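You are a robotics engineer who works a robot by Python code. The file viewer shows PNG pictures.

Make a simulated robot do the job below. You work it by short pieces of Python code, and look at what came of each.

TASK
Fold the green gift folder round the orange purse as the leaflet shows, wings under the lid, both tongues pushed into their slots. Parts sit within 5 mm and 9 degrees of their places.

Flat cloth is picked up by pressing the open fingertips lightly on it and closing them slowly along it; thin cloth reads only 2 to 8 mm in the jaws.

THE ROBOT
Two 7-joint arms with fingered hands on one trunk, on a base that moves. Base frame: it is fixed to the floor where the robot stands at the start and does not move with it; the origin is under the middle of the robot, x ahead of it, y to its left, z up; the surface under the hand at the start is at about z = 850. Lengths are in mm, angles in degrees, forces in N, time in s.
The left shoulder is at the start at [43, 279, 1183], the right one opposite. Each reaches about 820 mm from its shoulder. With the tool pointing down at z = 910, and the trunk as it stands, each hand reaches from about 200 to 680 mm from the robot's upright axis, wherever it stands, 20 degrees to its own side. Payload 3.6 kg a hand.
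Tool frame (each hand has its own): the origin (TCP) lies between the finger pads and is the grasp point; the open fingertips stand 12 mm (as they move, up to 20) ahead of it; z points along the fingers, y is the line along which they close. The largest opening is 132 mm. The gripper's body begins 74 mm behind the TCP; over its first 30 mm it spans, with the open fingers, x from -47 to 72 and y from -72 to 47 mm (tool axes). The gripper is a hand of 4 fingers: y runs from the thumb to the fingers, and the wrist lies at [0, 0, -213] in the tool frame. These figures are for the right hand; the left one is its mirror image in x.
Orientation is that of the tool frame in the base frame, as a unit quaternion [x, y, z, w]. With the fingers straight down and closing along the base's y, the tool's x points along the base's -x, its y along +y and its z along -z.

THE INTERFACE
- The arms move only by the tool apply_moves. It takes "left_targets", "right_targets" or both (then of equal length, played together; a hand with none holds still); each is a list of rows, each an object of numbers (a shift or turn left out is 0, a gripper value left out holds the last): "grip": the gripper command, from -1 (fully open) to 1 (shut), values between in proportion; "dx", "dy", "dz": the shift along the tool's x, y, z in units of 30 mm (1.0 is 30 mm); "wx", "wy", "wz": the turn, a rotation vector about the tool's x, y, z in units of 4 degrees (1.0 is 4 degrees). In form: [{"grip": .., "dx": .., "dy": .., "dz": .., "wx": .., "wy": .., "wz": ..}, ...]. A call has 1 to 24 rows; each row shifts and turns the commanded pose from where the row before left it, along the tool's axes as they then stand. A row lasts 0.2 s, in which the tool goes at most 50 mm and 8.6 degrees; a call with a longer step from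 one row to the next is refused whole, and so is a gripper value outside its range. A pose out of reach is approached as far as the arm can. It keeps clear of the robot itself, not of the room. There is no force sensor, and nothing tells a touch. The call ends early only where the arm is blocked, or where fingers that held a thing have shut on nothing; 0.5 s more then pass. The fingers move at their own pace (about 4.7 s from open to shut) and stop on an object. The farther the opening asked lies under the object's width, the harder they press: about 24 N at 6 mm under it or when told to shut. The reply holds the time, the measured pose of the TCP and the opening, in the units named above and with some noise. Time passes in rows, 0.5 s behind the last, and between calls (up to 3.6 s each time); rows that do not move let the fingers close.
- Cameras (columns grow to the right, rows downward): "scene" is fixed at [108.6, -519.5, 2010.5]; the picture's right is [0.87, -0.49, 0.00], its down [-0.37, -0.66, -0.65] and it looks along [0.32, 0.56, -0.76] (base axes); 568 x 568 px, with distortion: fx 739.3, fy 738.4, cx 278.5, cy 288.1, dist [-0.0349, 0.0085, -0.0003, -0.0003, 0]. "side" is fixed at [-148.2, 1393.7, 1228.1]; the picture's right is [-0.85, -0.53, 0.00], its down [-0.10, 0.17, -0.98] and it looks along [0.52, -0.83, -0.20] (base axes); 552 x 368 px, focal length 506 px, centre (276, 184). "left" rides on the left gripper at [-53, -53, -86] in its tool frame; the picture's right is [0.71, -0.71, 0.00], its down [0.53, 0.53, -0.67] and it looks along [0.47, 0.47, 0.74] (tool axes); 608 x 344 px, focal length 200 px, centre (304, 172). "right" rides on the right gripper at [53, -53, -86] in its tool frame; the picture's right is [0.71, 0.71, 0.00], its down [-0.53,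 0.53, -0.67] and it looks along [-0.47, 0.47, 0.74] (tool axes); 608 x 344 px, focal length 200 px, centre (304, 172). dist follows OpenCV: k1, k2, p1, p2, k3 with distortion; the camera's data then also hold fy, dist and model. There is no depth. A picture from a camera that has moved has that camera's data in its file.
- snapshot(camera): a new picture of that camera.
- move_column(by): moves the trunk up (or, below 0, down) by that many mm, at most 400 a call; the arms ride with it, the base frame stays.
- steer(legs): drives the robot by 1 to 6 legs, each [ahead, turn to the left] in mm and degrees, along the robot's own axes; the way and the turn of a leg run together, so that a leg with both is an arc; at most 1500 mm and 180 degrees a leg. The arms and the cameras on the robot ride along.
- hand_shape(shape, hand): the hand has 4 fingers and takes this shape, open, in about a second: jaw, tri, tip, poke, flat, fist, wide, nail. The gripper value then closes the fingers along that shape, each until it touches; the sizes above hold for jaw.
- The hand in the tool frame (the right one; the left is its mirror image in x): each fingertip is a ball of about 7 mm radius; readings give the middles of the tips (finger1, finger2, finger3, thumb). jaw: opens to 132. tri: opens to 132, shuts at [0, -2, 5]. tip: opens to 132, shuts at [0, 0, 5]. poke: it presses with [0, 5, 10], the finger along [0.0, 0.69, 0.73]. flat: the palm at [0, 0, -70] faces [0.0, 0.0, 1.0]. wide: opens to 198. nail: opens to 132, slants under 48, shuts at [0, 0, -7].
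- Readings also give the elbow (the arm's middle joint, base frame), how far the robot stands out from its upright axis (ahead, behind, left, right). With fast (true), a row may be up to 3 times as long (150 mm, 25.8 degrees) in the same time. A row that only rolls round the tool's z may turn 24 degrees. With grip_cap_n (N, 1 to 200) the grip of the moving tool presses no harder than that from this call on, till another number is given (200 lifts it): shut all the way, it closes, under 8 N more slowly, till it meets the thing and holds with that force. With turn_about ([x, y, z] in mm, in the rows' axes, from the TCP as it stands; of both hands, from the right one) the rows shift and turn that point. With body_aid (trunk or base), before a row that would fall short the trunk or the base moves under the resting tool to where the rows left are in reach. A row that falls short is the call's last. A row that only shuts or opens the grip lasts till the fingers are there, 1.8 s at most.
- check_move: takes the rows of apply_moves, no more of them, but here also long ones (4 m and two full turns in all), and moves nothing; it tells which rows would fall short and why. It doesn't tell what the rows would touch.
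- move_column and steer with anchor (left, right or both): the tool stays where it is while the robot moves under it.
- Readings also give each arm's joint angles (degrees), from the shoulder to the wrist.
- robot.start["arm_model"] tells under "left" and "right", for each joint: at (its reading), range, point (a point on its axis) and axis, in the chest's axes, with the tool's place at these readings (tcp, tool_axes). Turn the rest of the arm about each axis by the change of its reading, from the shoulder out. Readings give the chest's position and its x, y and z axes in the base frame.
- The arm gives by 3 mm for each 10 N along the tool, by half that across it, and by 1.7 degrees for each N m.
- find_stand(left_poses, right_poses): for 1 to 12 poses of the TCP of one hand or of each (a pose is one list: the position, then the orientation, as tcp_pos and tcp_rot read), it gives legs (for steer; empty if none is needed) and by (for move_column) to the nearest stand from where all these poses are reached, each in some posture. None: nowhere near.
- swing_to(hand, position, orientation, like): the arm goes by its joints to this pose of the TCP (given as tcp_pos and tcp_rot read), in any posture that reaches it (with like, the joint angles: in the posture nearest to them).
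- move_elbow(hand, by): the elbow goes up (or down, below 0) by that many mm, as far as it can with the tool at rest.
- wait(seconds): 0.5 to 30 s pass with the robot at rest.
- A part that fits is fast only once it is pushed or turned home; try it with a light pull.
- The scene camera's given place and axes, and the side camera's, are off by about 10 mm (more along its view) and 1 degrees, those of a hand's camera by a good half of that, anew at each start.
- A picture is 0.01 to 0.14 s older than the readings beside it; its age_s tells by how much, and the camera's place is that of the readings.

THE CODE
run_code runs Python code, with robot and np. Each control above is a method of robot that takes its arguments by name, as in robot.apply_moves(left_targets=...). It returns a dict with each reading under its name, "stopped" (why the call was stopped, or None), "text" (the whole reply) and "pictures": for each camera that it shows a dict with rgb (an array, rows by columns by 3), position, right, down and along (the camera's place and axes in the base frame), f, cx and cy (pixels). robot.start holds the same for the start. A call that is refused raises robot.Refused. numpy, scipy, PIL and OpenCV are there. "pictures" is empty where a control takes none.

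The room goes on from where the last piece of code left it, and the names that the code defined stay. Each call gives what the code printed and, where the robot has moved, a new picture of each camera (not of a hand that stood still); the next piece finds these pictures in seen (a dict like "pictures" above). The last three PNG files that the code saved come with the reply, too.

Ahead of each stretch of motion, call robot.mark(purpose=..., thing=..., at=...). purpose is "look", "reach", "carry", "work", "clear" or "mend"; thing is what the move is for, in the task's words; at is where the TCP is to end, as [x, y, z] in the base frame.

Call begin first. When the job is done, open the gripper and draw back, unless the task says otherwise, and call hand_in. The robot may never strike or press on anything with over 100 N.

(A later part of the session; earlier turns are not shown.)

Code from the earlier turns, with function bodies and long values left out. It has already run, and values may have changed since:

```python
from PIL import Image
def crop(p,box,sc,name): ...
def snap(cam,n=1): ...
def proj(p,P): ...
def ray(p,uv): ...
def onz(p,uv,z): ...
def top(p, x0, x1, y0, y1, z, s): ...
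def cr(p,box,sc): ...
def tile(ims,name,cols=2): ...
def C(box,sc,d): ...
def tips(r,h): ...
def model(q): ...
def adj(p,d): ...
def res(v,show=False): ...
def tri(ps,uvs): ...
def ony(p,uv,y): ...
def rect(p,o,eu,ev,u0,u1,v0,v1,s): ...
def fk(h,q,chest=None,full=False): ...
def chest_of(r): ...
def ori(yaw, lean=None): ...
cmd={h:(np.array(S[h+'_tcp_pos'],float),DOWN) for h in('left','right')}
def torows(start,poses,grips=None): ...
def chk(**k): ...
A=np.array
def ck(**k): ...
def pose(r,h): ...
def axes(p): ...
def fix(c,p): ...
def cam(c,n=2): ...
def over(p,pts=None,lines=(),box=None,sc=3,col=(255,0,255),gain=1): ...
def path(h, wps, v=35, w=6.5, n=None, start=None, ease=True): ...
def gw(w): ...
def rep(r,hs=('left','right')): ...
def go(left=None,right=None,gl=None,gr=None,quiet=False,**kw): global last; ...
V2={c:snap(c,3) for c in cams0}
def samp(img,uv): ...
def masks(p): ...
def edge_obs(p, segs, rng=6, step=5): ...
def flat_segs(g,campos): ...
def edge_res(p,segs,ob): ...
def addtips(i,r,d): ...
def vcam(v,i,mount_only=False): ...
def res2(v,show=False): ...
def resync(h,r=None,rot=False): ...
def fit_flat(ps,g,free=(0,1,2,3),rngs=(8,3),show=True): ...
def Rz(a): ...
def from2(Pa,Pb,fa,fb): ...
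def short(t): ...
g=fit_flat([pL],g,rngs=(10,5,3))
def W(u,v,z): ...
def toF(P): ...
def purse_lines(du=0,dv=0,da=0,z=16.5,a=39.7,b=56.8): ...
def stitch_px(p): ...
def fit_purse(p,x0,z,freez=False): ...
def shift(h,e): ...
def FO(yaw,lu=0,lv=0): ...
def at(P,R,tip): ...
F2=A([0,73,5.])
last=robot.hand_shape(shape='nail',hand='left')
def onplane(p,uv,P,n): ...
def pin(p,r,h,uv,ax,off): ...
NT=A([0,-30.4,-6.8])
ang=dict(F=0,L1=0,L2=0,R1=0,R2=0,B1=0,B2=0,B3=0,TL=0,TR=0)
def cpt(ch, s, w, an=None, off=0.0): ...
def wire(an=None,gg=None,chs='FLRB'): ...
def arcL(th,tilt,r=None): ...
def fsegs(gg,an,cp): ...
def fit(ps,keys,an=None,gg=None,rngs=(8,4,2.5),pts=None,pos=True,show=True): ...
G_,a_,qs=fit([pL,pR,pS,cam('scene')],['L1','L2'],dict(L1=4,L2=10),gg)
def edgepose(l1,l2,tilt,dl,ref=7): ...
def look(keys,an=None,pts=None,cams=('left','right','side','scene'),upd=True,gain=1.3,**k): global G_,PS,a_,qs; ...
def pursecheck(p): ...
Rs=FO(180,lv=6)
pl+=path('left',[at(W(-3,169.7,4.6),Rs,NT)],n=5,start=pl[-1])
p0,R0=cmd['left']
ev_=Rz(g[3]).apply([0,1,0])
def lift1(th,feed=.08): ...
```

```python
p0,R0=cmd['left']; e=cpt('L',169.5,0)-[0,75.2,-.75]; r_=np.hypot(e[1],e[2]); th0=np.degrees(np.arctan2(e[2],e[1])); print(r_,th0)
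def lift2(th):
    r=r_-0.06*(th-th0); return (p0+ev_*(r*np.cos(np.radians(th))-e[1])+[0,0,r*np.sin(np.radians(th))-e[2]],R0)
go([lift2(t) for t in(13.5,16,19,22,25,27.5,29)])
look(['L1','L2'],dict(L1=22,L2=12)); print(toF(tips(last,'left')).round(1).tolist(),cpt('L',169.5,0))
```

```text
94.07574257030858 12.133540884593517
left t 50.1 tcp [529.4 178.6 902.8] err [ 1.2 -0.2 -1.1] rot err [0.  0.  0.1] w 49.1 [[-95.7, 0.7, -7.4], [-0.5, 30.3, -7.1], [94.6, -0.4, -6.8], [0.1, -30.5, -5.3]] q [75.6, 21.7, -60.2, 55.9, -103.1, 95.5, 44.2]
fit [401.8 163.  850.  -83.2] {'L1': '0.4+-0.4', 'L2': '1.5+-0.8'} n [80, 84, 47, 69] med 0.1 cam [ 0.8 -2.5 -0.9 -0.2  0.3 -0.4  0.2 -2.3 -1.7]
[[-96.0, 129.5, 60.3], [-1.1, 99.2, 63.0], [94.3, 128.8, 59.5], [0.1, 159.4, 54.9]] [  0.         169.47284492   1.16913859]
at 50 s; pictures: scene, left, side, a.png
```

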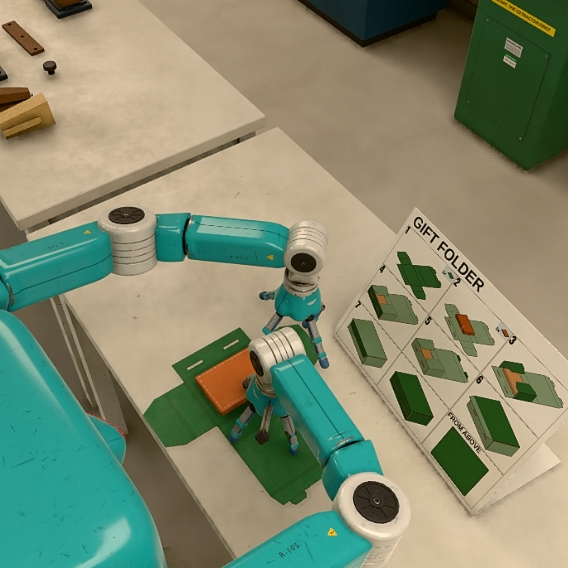

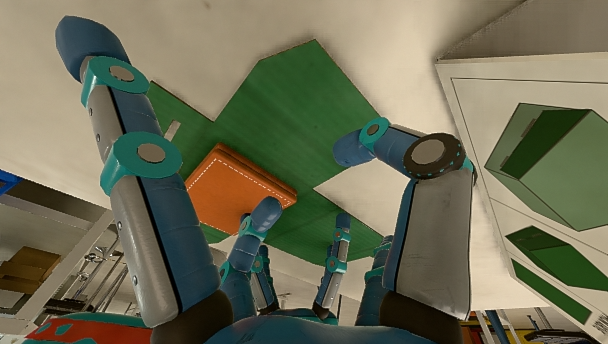

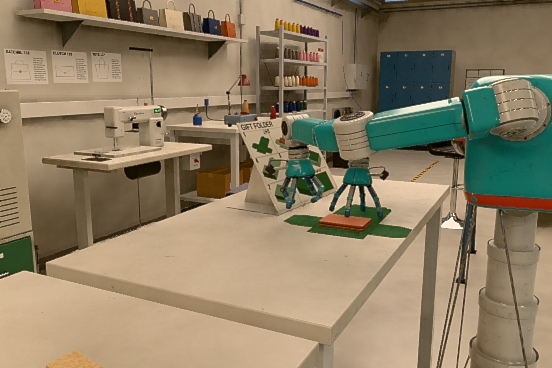

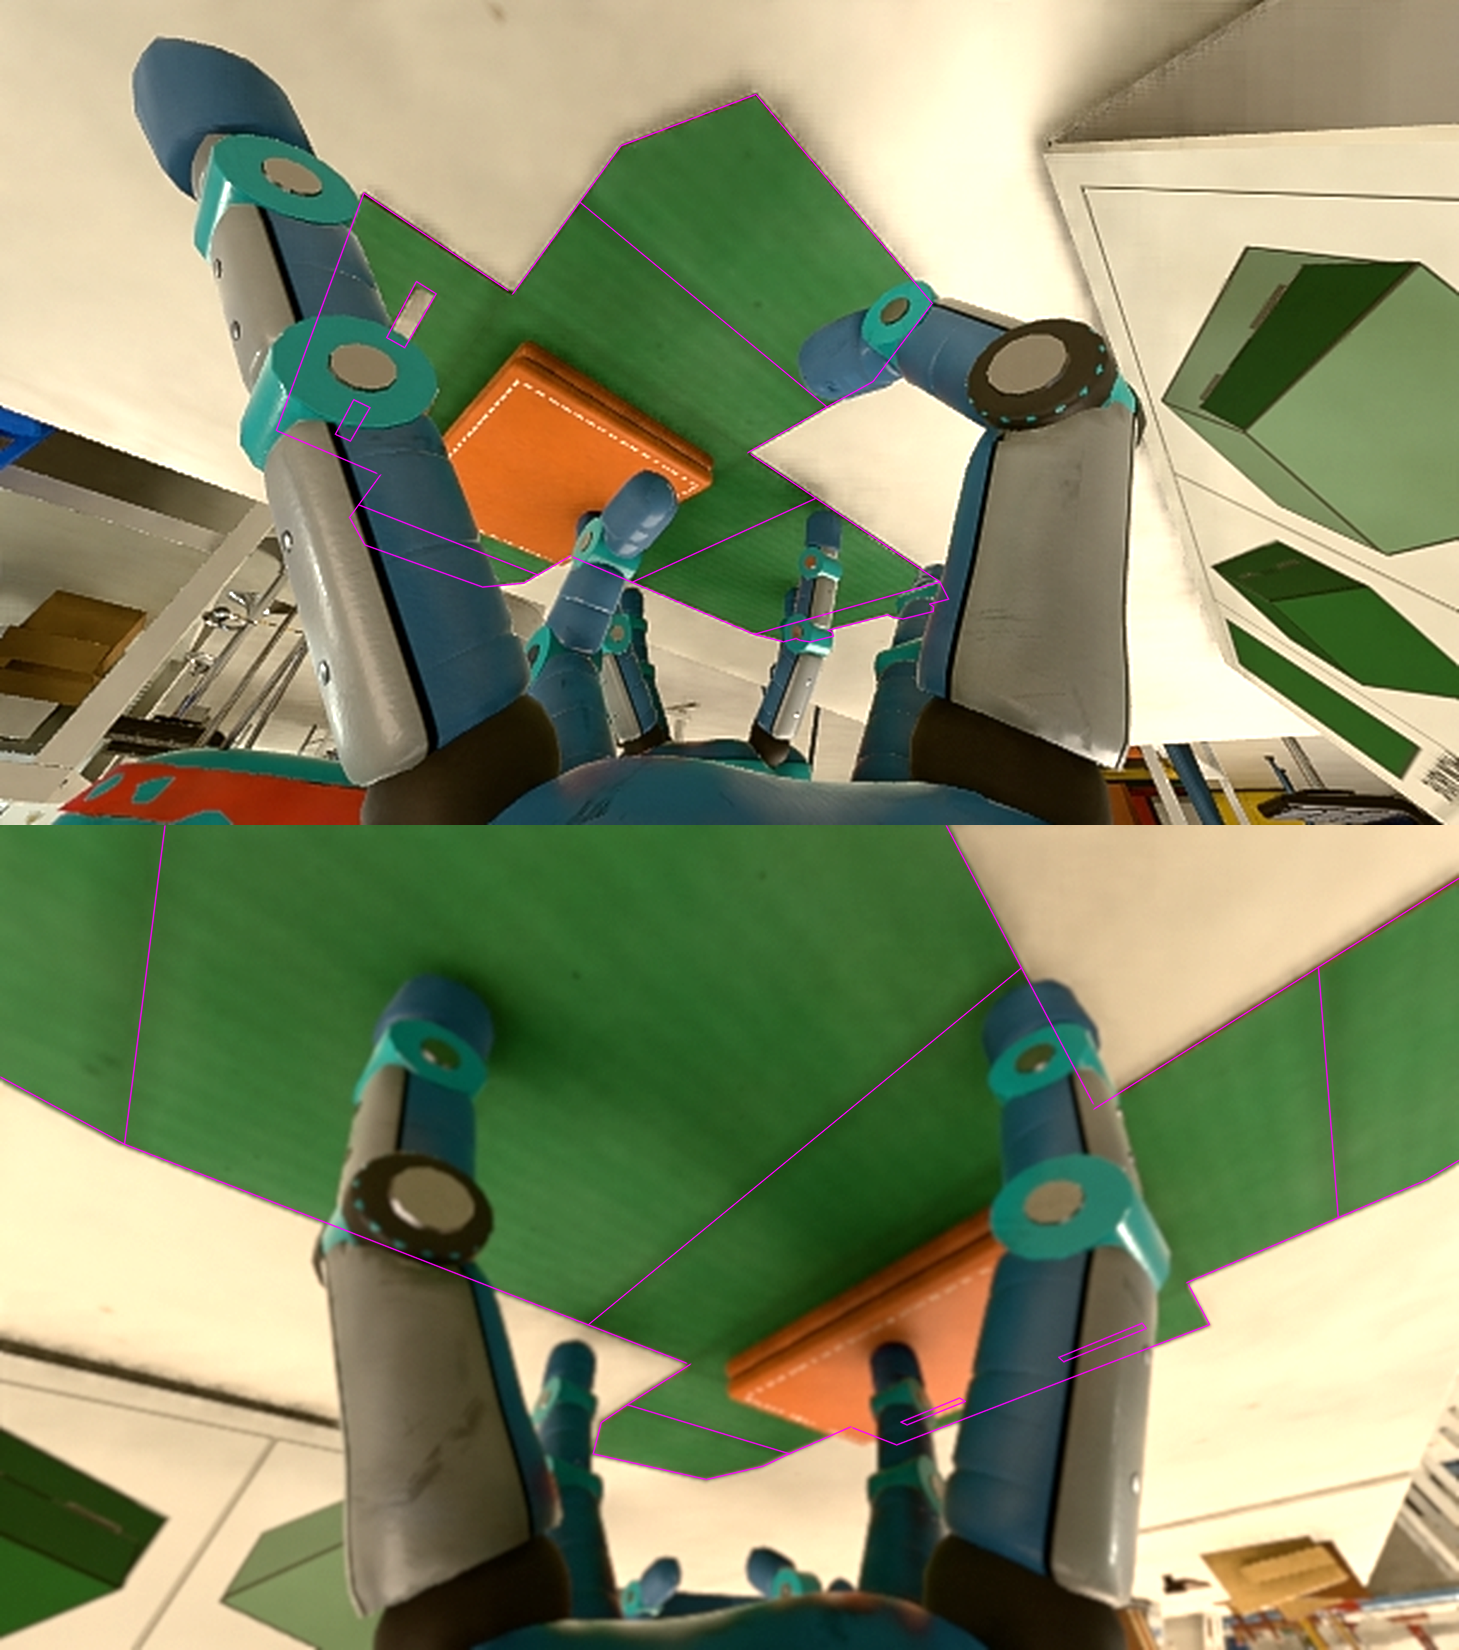

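```python
q=fix('right',V2['right']); E1=onz(q,[(1369/2.4,1),(1290/2.4,295/2.4),(1214/2.4,583/2.4)],849.6); print(E1.round(1))
Image.fromarray(rect(q,A([0,0,849.6]),A([0,1,0.]),A([-1,0,0.]),30,400,-260,-190,3)).rotate(90,expand=True).save('a.png')
pC=cam('scene',4)
Image.fromarray(rect(pC,A([0,0,849.6]),A([1,0,0.]),A([0,1,0.]),180,300,-120,380,3)).save('b.png')
pursecheck(qs[0]); print(g[:4]); rep(last)
```

```text
[[236.9 117.7 849.6]
 [227.2 203.1 849.6]
 [201.7 419.3 849.6]]
purse [405.55 161.98 -83.34] 159 0.44
purse offset [1.4 3.6] -0.2
[401.80178569 162.98678137 849.98887961 -83.16546936]
left t 50.1 tcp [529.4 178.6 902.8] err [ 1.2 -0.2 -1.1] rot err [0.  0.  0.1] w 49.1 [[-95.7, 0.7, -7.4], [-0.5, 30.3, -7.1], [94.6, -0.4, -6.8], [0.1, -30.5, -5.3]] q [75.6, 21.7, -60.2, 55.9, -103.1, 95.5, 44.2]
right t 50.1 tcp [417.2  63.7 869.8] err [-0.4  0.8  3.1] rot err [-0.4  0.   0.2] w 132.1 [[72.3, 0.3, 5.0], [-0.2, 73.0, 5.0], [-72.8, 0.0, 5.5], [-0.1, -73.3, 4.9]] q [74.6, 20.4, -73.6, 87.9, 75.8, -81.0, -6.4]
at 50 s; pictures: a.png, b.png
```

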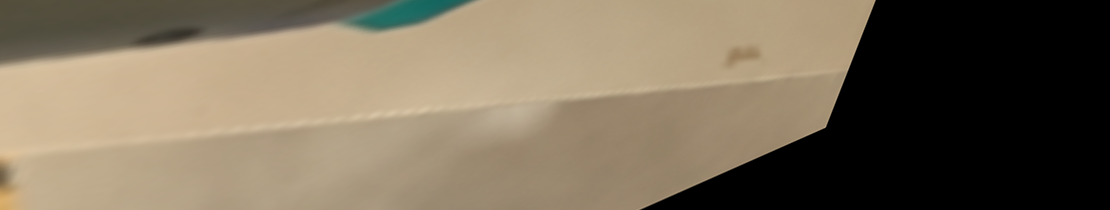

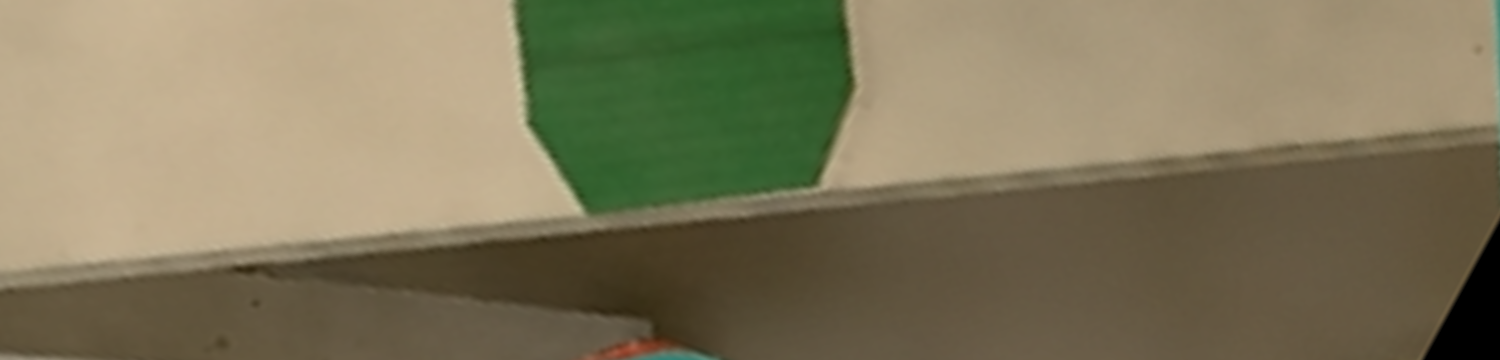

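```python
xe=lambda y:233.3-0.098*(y-143); EN=Rz(5.6).apply([1,0,0])
def inside(P): return (np.asarray(P)-A([233.3,143,0]))@EN
g[:4]=[402.4,161.5,850.3,-83.2]; ang.update(L1=0,L2=0)
Rw=FO(110); p0,R0=cmd['right']
pr=path('right',[(p0+[0,0,10],R0),at(W(36,-80,29),FO(106,lu=3),F2),at(W(38,-93,14),Rw,F2),at(W(38,-93,4.0),Rw,F2)],v=14,n=16)
pl=path('left',[(W(-110,90,75),FO(190)),(W(-200,-40,80),FO(215))],n=16)
t=ck(left=pl,right=pr); print(t)
if t.startswith('every'):
    robot.mark(purpose='reach',thing='green gift folder, to slide its near wing over the table edge',at=[float(x) for x in pr[-1][0]])
    go(pl,pr); b4=last
    last=robot.steer(legs=[[-115,0]],anchor='right'); print(last['text']); rep(last)
```

```text
every row is in reach
left t 53.8 tcp [339.7 356.  928.7] err [ 0.7  0.6 -1.6] rot err [ 0.   0.1 -0.1] w 48.8 [[-94.7, -0.3, -8.8], [-0.5, 30.3, -7.1], [94.6, -0.4, -6.8], [-0.5, -30.9, -7.0]] q [48.8, 69.4, -46.2, 120.6, -98.5, 94.1, 91.7]
right t 53.8 tcp [348.6  48.4 860.9] err [1.1 0.8 1.6] rot err [ 0.2 -0.2 -0.1] w 131.8 [[72.3, 0.3, 5.0], [0.1, 71.8, 5.2], [-72.8, 0.0, 5.5], [-0.1, -73.3, 4.9]] q [75.8, 19.2, -78.7, 99.9, 74.6, -85.6, -13.7]
t: 57.0
left_tcp_pos: [226.5, 339.6, 929.8]
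left_tcp_rot: [0.912, -0.409, -0.001, 0.0]
left_gripper_width: 48.8
left_shape: nail
left_fingertips: [[-94.7, -0.3, -8.8], [-0.5, 30.3, -7.1], [94.6, -0.4, -6.8], [-0.5, -30.9, -7.0]]
left_joint angles: [48.7, 69.5, -46.2, 120.7, -98.4, 94.1, 91.6]
left_elbow: [16.4, 542.0, 1128.3]
right_tcp_pos: [347.5, 47.8, 862.0]
right_tcp_rot: [-0.231, 0.973, 0.002, 0.002]
right_gripper_width: 131.0
right_shape: jaw
right_fingertips: [[72.3, 0.3, 5.0], [0.1, 73.1, 5.1], [-72.8, 0.0, 5.5], [-0.1, -73.3, 4.9]]
right_joint angles: [78.3, 15.3, -75.6, 72.4, 78.4, -83.2, -37.1]
right_elbow: [269.6, -225.7, 1116.5]
trunk travel left (down, up): [-447.0, 228.0]
robot x, y, heading: [-113.1, -21.8, 7.8]
stands out: [545.0, 251.0, 609.0, 348.0]
chest position: [-107.5, -22.9, 1169.8]
chest axes: [[0.99, 0.1395, -0.0217], [-0.1395, 0.9902, 0.0002], [0.0215, 0.0028, 0.9998]]
left t 57.0 tcp [226.5 339.6 929.8] err [-112.5  -15.8   -0.5] rot err [ 0.   0.1 -0.1] w 48.8 [[-94.7, -0.3, -8.8], [-0.5, 30.3, -7.1], [94.6, -0.4, -6.8], [-0.5, -30.9, -7.0]] q [48.7, 69.5, -46.2, 120.7, -98.4, 94.1, 91.6]
right t 57.0 tcp [347.5  47.8 862. ] err [0.  0.2 2.7] rot err [ 0.3 -0.2 -0.1] w 131.0 [[72.3, 0.3, 5.0], [0.1, 73.1, 5.1], [-72.8, 0.0, 5.5], [-0.1, -73.3, 4.9]] q [78.3, 15.3, -75.6, 72.4, 78.4, -83.2, -37.1]
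at 57 s; pictures: scene, right, left, side
```

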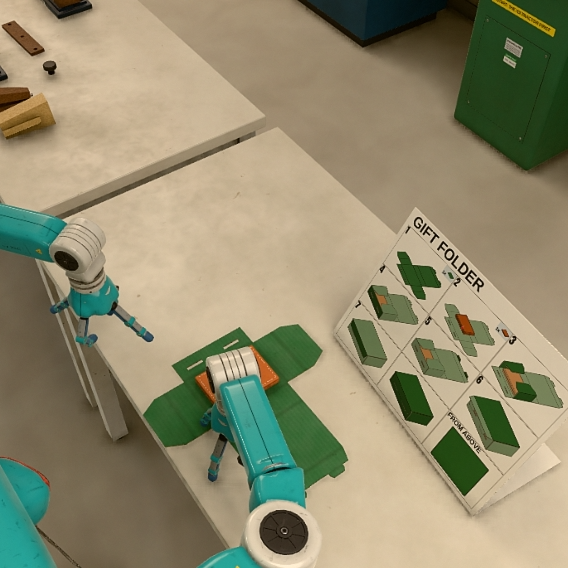

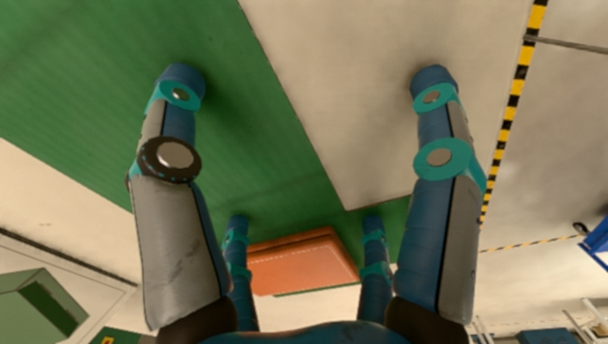

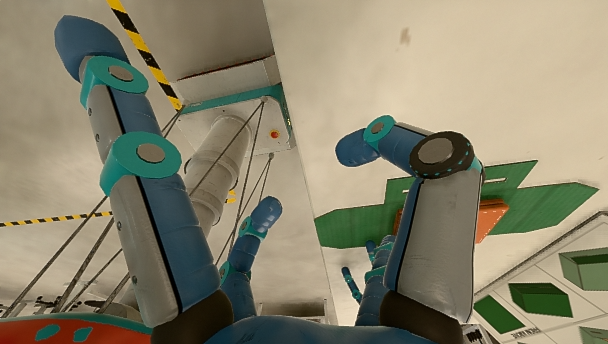

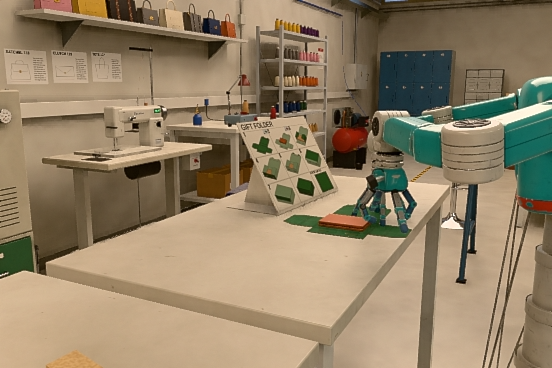

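```python
shift('left',[-113.0,-16.0,-0.8])
look([],cams=('right','left','side','scene'))
def dragpath(h,wps,v=16,w=5,dz=0):
    F0=(A([g[0],g[1],0]),Rz(g[3])); fp=path(None,[(A([x,y,0.]),Rz(a)) for x,y,a in wps],v=v,w=w,start=F0)
    relp=F0[1].inv().apply(cmd[h][0]+[0,0,dz]-F0[0]); relR=F0[1].inv()*cmd[h][1]
    return [(p+R.apply(relp),R*relR) for p,R in fp],fp
pr,fp=dragpath('right',[(337,110,-84.4)],dz=-1)
robot.mark(purpose='carry',thing='green gift folder: near wing over the table edge',at=[float(x) for x in pr[-1][0]])
go(right=pr); g[0],g[1],g[3]=338,111,-84.4
look([],cams=('right','left','side','scene'),rngs=(14,8,4,2.5)); print('centre inside',inside(g[:3]),toF(tips(last,'right')).round(1).tolist())
```

```text
fit [401.9 164.5 851.6 -83.3] {} n [36, 81, 34, 95] med 0.12 cam [ 0.8  0.8 -0.6  0.6  0.   0.5  0.2 -0.3 -1.1]
right t 58.8 tcp [284.2  -2.1 862.4] err [4.  3.7 4.1] rot err [ 0.3 -0.3  0.1] w 131.7 [[72.3, 0.3, 5.0], [0.1, 72.8, 5.1], [-72.8, 0.0, 5.5], [0.0, -72.3, 4.8]] q [73.9, 26.0, -76.5, 98.3, 75.1, -85.2, -21.5]
fit [346.8 113.7 852.  -86. ] {} n [36, 55, 32, 85] med 0.13 cam [-1.3 -2.4 -1.  -0.8 -0.5  1.  -1.1 -0.9 -0.8]
centre inside 110.12338095976922 [[137.6, -137.9, 4.9], [43.5, -97.6, 5.4], [84.1, -3.0, 5.4], [178.3, -43.8, 5.4]]
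at 59 s; pictures: scene, right, side, a.png
```

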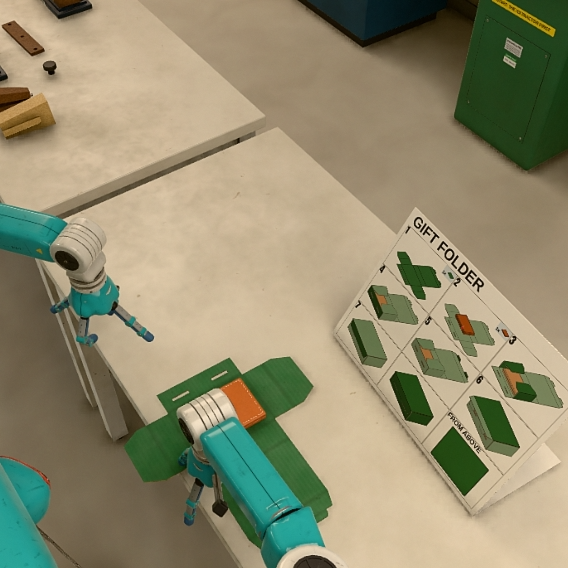

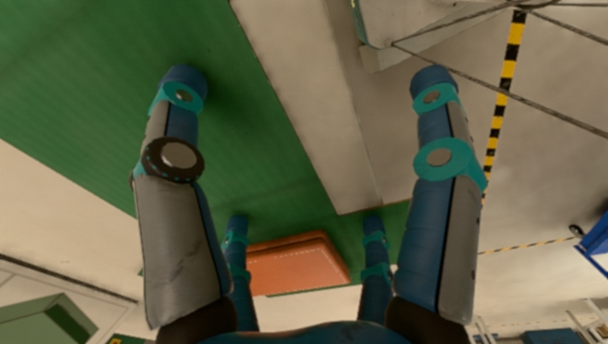

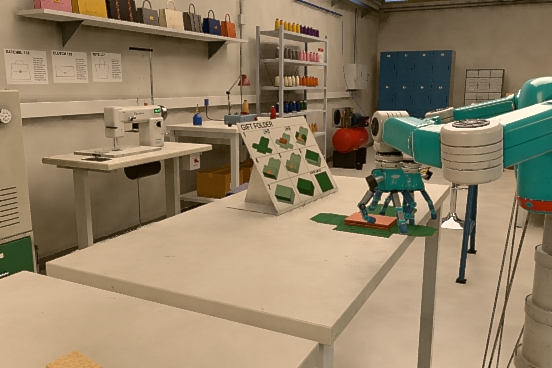

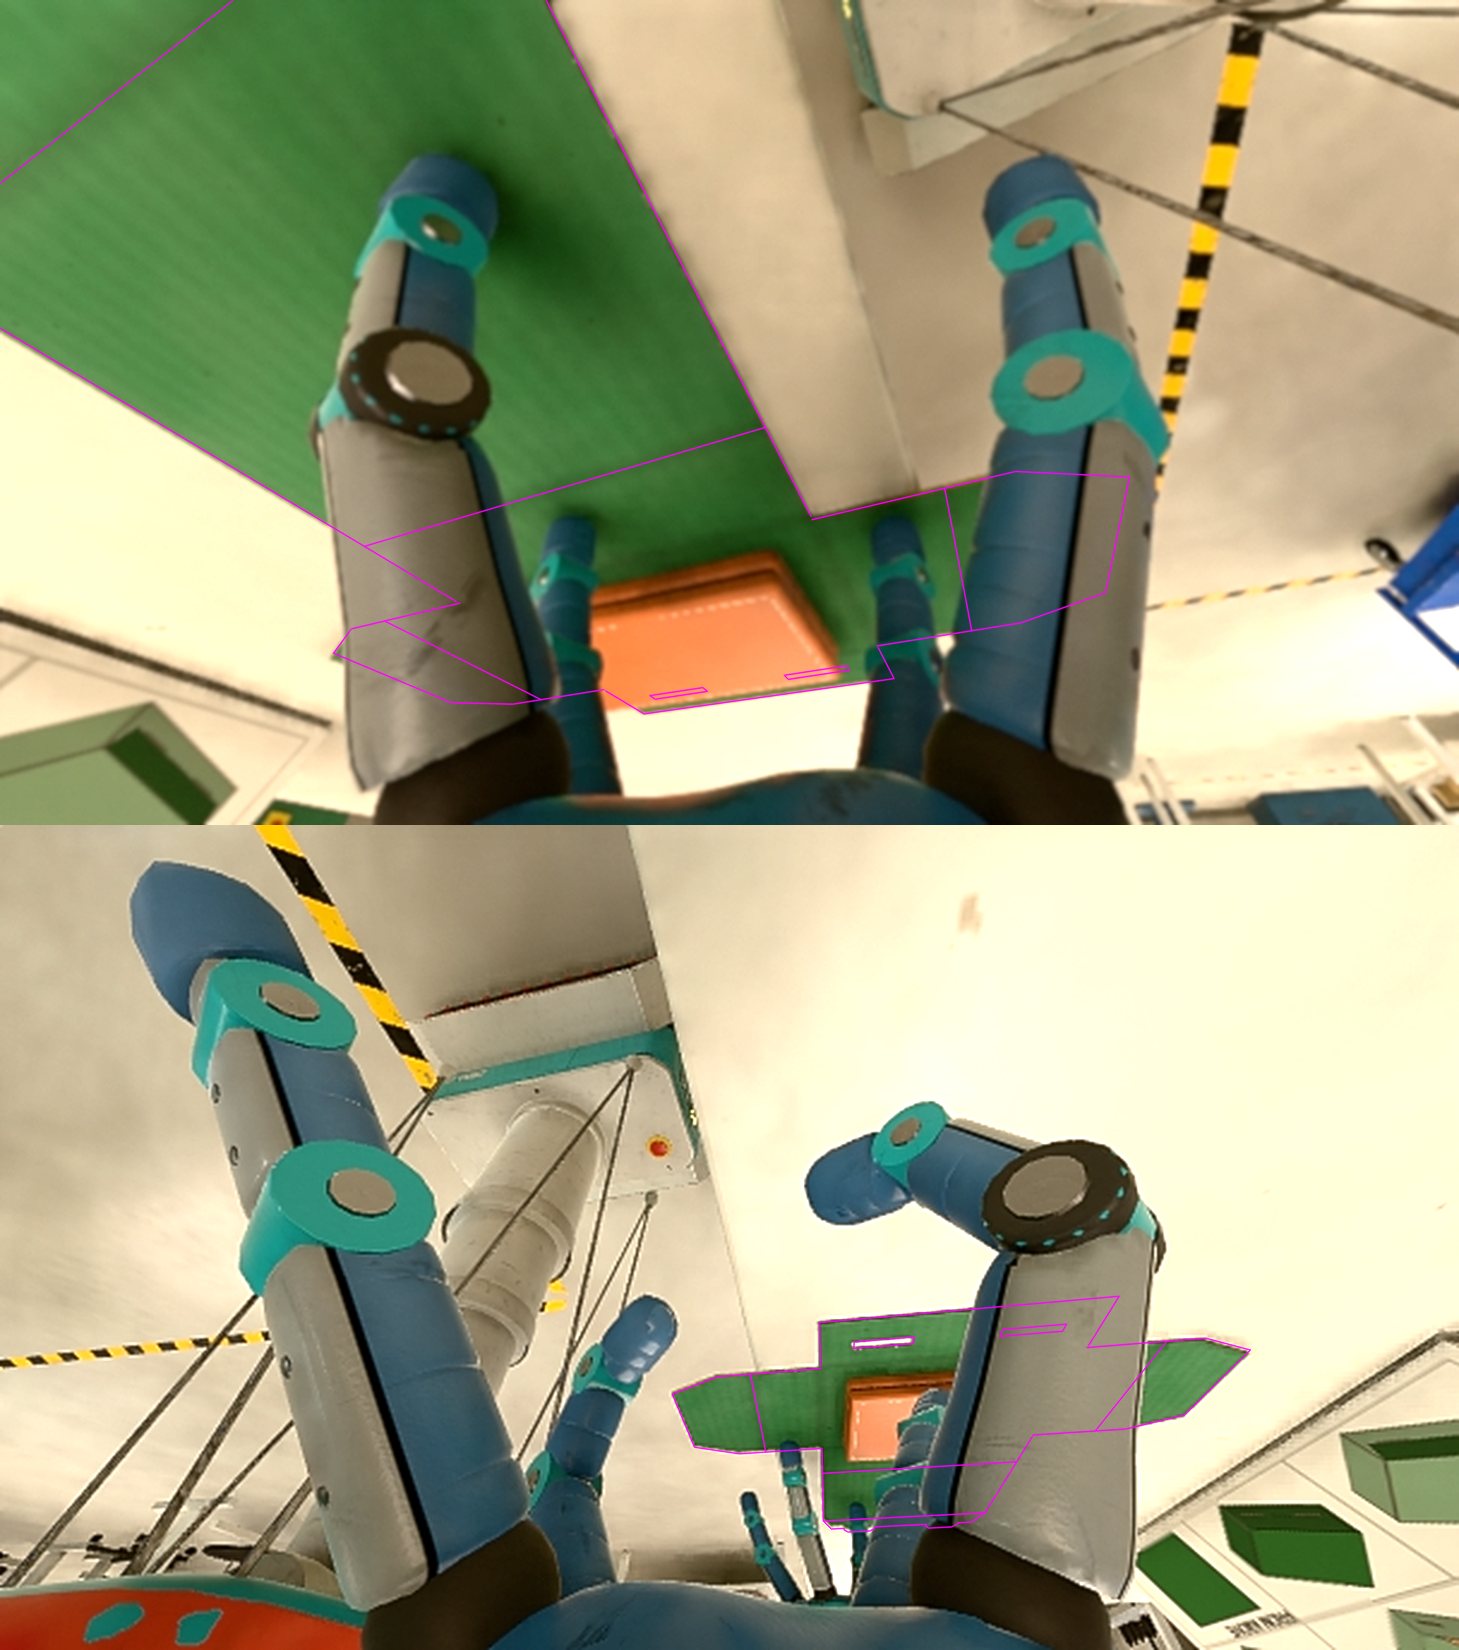

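```python
HK=A([94.5,-0.3,-6.8])
p0,R0=cmd['right']
pr=path('right',[(p0-EN*9.5,R0)],n=4)+[(p0-EN*9.5+[2,1.5,0],R0)]
g[:2]-=EN[:2]*9; g[2]=851.3
Rk=FO(225)
pl=path('left',[at(W(-105,-160,30),Rk,HK),at(W(-62,-165,-27),Rk,HK)],v=18)
chkp=pl[1::2]+[at(W(-12,-163,-27),Rk,HK),at(W(-12,-160,0),Rk,HK),at(W(-12,-125,38),Rk,HK),at(W(-12,-114,-22),Rk,HK),at(W(-12,-70,35),Rk,HK)]
t=ck(left=chkp); print(t)
robot.mark(purpose='reach',thing='near wing, from below at the table edge',at=[float(x) for x in pl[-1][0]])
if t.startswith('every'):
    go(pl,pr); look([],rngs=(10,5,2.5)); print('centre inside',inside(g[:3]),toF(tips(last,'right')).round(1).tolist(),toF(tips(last,'left')).round(1).tolist())
```

```text
left hand would fall short: row 5 (row 5: joint 4, 6 at its end (1 is at the shoulder); short by 19.0 mm and 1.0 degrees; another posture of the arm reaches the last pose; with body_aid the robot looks for a place from which the rows are in reach)
at 59 s; pictures: scene, side
```

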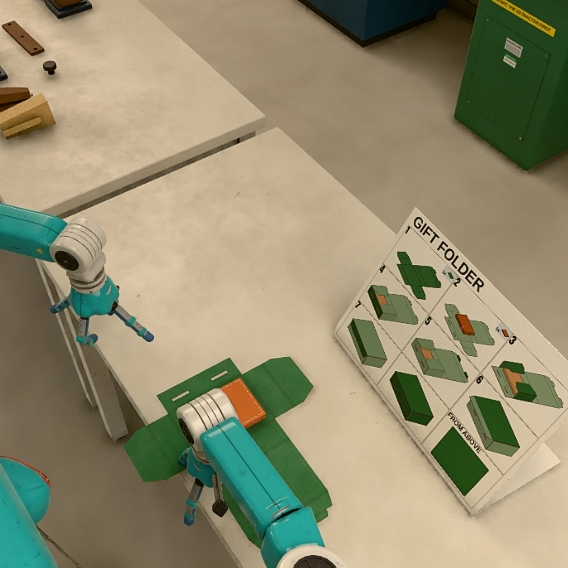

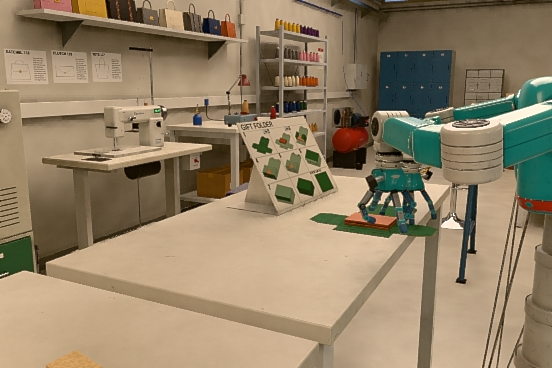

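```python
pl=path('left',[at(W(-90,-135,22),Rk,HK),at(W(-70,-150,-24),Rk,HK),at(W(-12,-165,-27),Rk,HK)],v=18)
for p,R in pl:
    T=p+R.apply([HK,[0,-30,0],[0,-50,-10],[0,-60,-40]]); print(toF(T[0]).round(),inside(T).round(),(T[:,2]-850).round())
t=ck(left=pl+[at(W(-12,-160,0),Rk,HK),at(W(-12,-148,25),Rk,HK),at(W(-12,-125,38),Rk,HK),at(W(-12,-114,-22),Rk,HK),at(W(-12,-70,35),Rk,HK)]); print(t)
```

```text
[-154.  -46.   84.] [60. 27. 43. 51.] [ 85.  78.  88. 118.]
[-149.  -55.   82.] [50. 16. 32. 40.] [ 83.  76.  86. 116.]
[-142.  -66.   79.] [39.  4. 20. 28.] [ 80.  73.  83. 113.]
[-135.  -78.   74.] [27. -8.  7. 15.] [ 76.  69.  79. 109.]
[-127.  -89.   68.] [ 15. -22.  -6.   2.] [ 70.  63.  73. 103.]
[-119. -101.   61.] [  4. -34. -19. -11.] [62. 56. 66. 96.]
[-111. -111.   52.] [ -7. -46. -31. -24.] [54. 47. 57. 87.]
[-104. -121.   43.] [-17. -58. -43. -35.] [44. 37. 47. 77.]
[ -96. -129.   32.] [-25. -67. -52. -45.] [33. 27. 37. 67.]
[ -90. -135.   21.] [-32. -75. -61. -53.] [23. 16. 26. 56.]
[ -83. -141.    4.] [-38. -81. -67. -59.] [ 5. -1.  9. 39.]
[ -77. -146.  -15.] [-43. -86. -71. -64.] [-13. -20. -10.  20.]
[ -70. -150.  -24.] [-47. -90. -76. -68.] [-23. -29. -19.  11.]
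[ -60. -154.  -25.] [-51. -94. -80. -73.] [-24. -31. -21.   9.]
[ -48. -157.  -26.] [-55. -98. -84. -77.] [-25. -32. -22.   8.]
[ -35. -160.  -27.] [ -58. -102.  -87.  -80.] [-25. -32. -22.   8.]
[ -22. -163.  -27.] [ -61. -105.  -90.  -83.] [-26. -32. -22.   8.]
[ -12. -165.  -27.] [ -63. -107.  -92.  -85.] [-26. -32. -22.   8.]
every row is in reach
at 59 s; pictures: scene, side
```

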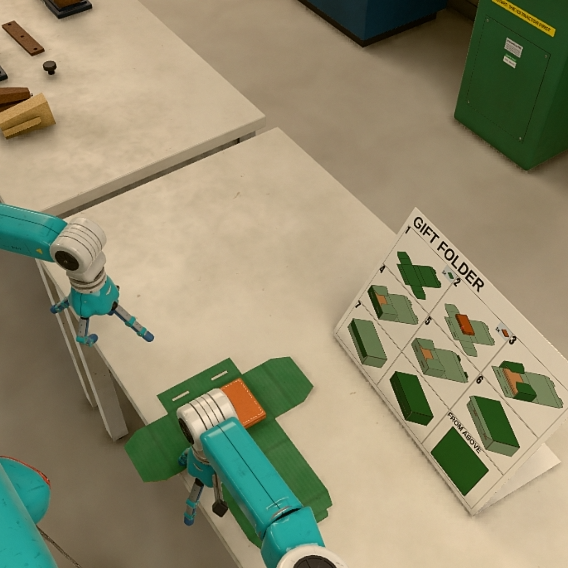

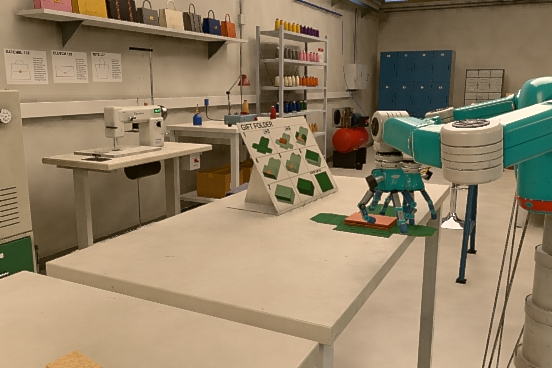

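```python
pl=path('left',[at(W(-90,-135,22),Rk,HK),at(W(-70,-152,-24),Rk,HK),at(W(-30,-167,-28),Rk,HK),at(W(-12,-166,-27),Rk,HK)],v=20)
go(pl,pr); look([],rngs=(10,5,2.5)); print('centre inside',inside(g[:3]),toF(tips(last,'right')).round(1).tolist(),toF(tips(last,'left')).round(1).tolist())
```

```text
left t 62.6 tcp [ 99.4 176.2 816.4] err [-0.5  1.4 -1.1] rot err [ 0.1 -0.  -0.1] w 48.8 [[-94.7, -0.3, -8.8], [-0.5, 30.3, -7.1], [94.6, -0.4, -6.8], [-0.5, -30.9, -7.0]] q [38.1, 42.6, -66.6, 137.7, -129.1, 101.8, 132.8]
right t 62.6 tcp [273.7  -3.9 863.1] err [0.9 1.4 4.8] rot err [ 0.3 -0.2  0.1] w 131.9 [[72.3, 0.3, 5.0], [0.1, 72.9, 5.8], [-72.8, 0.0, 5.5], [0.1, -73.4, 5.0]] q [73.6, 26.1, -76.6, 100.0, 74.8, -85.6, -20.0]
fit [340.3 111.3 851.1 -86.1] {} n [3, 25, 34, 83] med 0.1 cam [-0.4  0.5 -0.9  0.   0.1  0.2 -0.2 -0.5 -1.5]
centre inside 103.36747252819258 [[136.9, -141.5, 6.6], [42.7, -101.5, 6.4], [83.2, -6.7, 6.8], [178.5, -47.1, 6.8]] [[-148.4, -302.6, -25.9], [-60.2, -257.6, -27.7], [-14.7, -168.7, -28.0], [-103.5, -214.4, -27.7]]
at 63 s; pictures: scene, right, left, side, a.png
```

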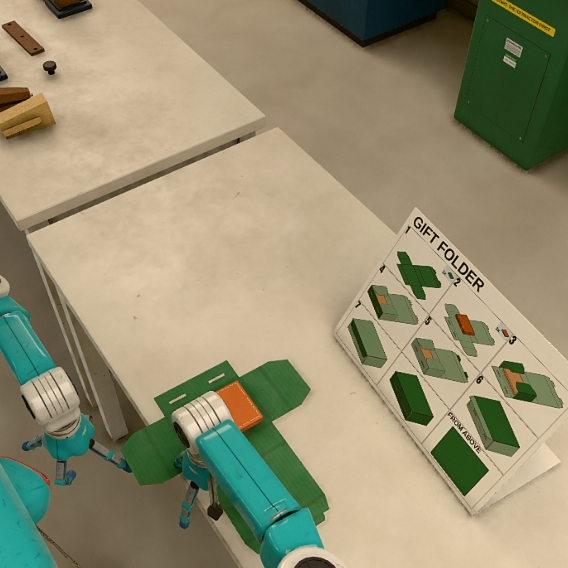

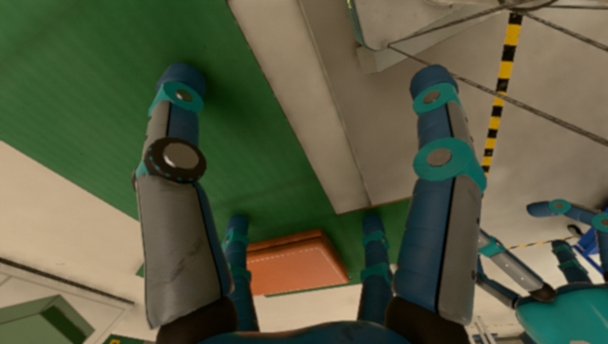

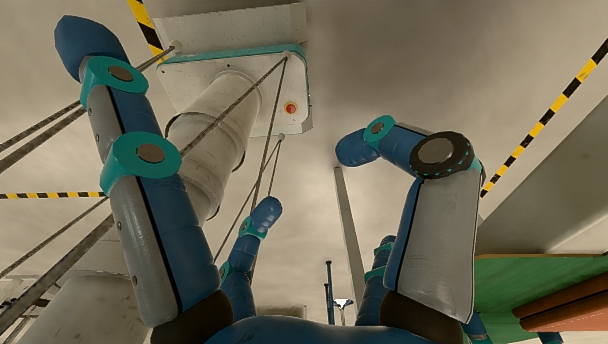

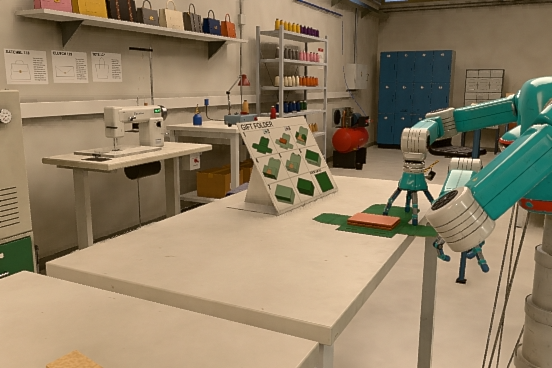

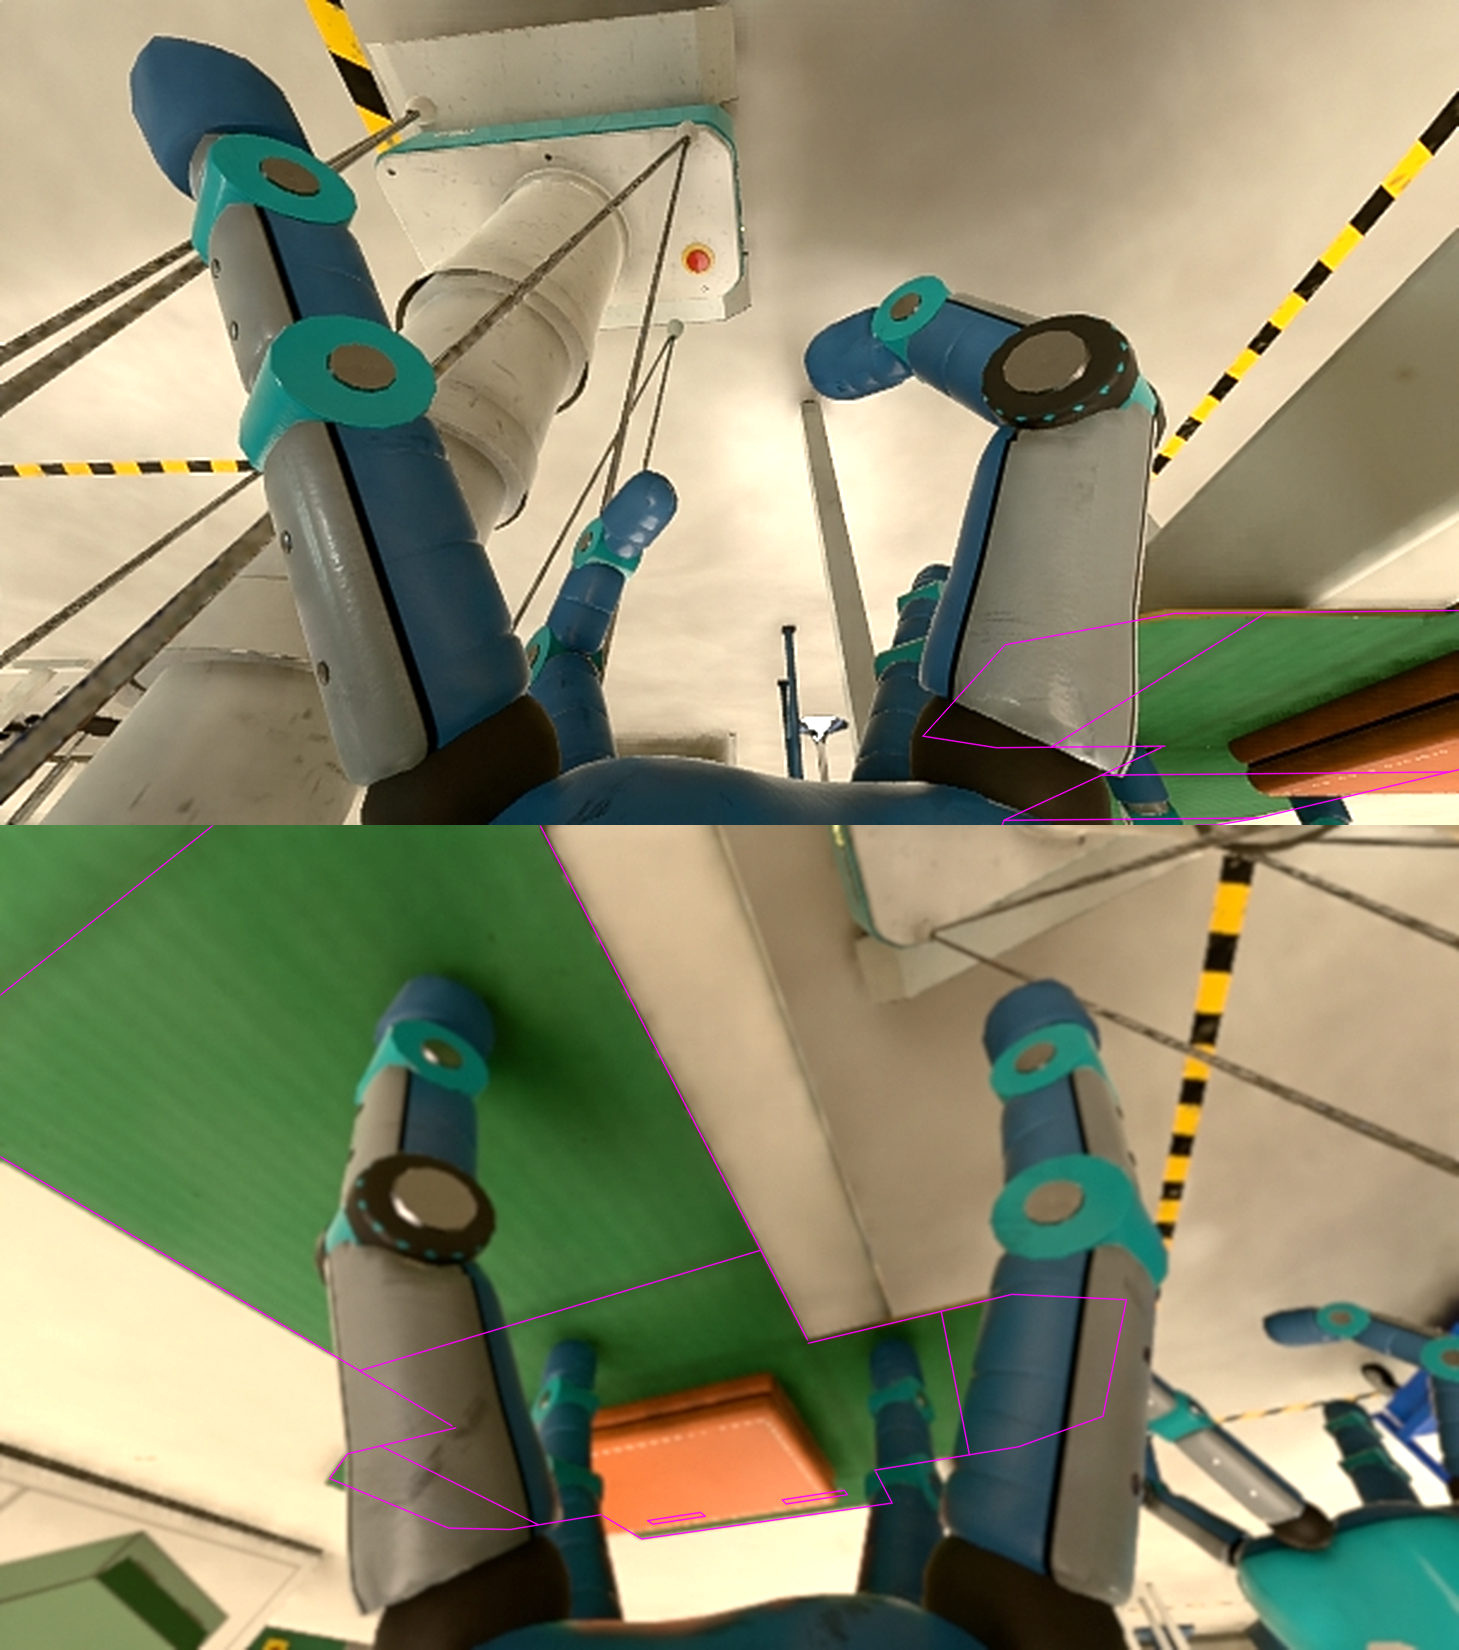

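```python
Rk=FO(225)
def hk(u,v,z): return at(W(u,v,z),Rk,HK)
def pol(sg,h,r,a,u=-12,z0=-.75): return hk(u,sg*(h+r*np.cos(np.radians(a))),z0+r*np.sin(np.radians(a)))
robot.mark(purpose='work',thing='near wing: crease it up from its side wall',at=[float(x) for x in pol(-1,117.7,38,77)[0]])
go([hk(-12,-164.5,-22),hk(-12,-163,-13),hk(-12,-161,-4)]+[pol(-1,117.7,r,a) for r,a in((42,6),(41,17),(40,27),(39.5,33))])
look(['R1','R2'],dict(R1=3,R2=42),cams=('right','left','side','scene'),pos=False)
```

```text
left t 64.5 tcp [117.8 175.2 864.6] err [ 0.3  0.4 -0.5] rot err [ 0.1 -0.  -0. ] w 49.2 [[-96.0, -0.5, -9.1], [-0.5, 30.3, -7.1], [95.8, 0.0, -8.2], [-0.5, -30.9, -7.0]] q [49.8, 45.2, -66.0, 139.6, -116.6, 100.5, 138.2]
fit [340.6 111.4 851.4 -86.5] {'R1': '5.5+-0.5', 'R2': '42.5+-2.3'} n [31, 16, 33, 83] med 0.1 cam [-1.8  0.   1.5 -0.  -0.   0.4 -0.7 -0.4 -1.4]
at 65 s; pictures: scene, left, side, a.png
```

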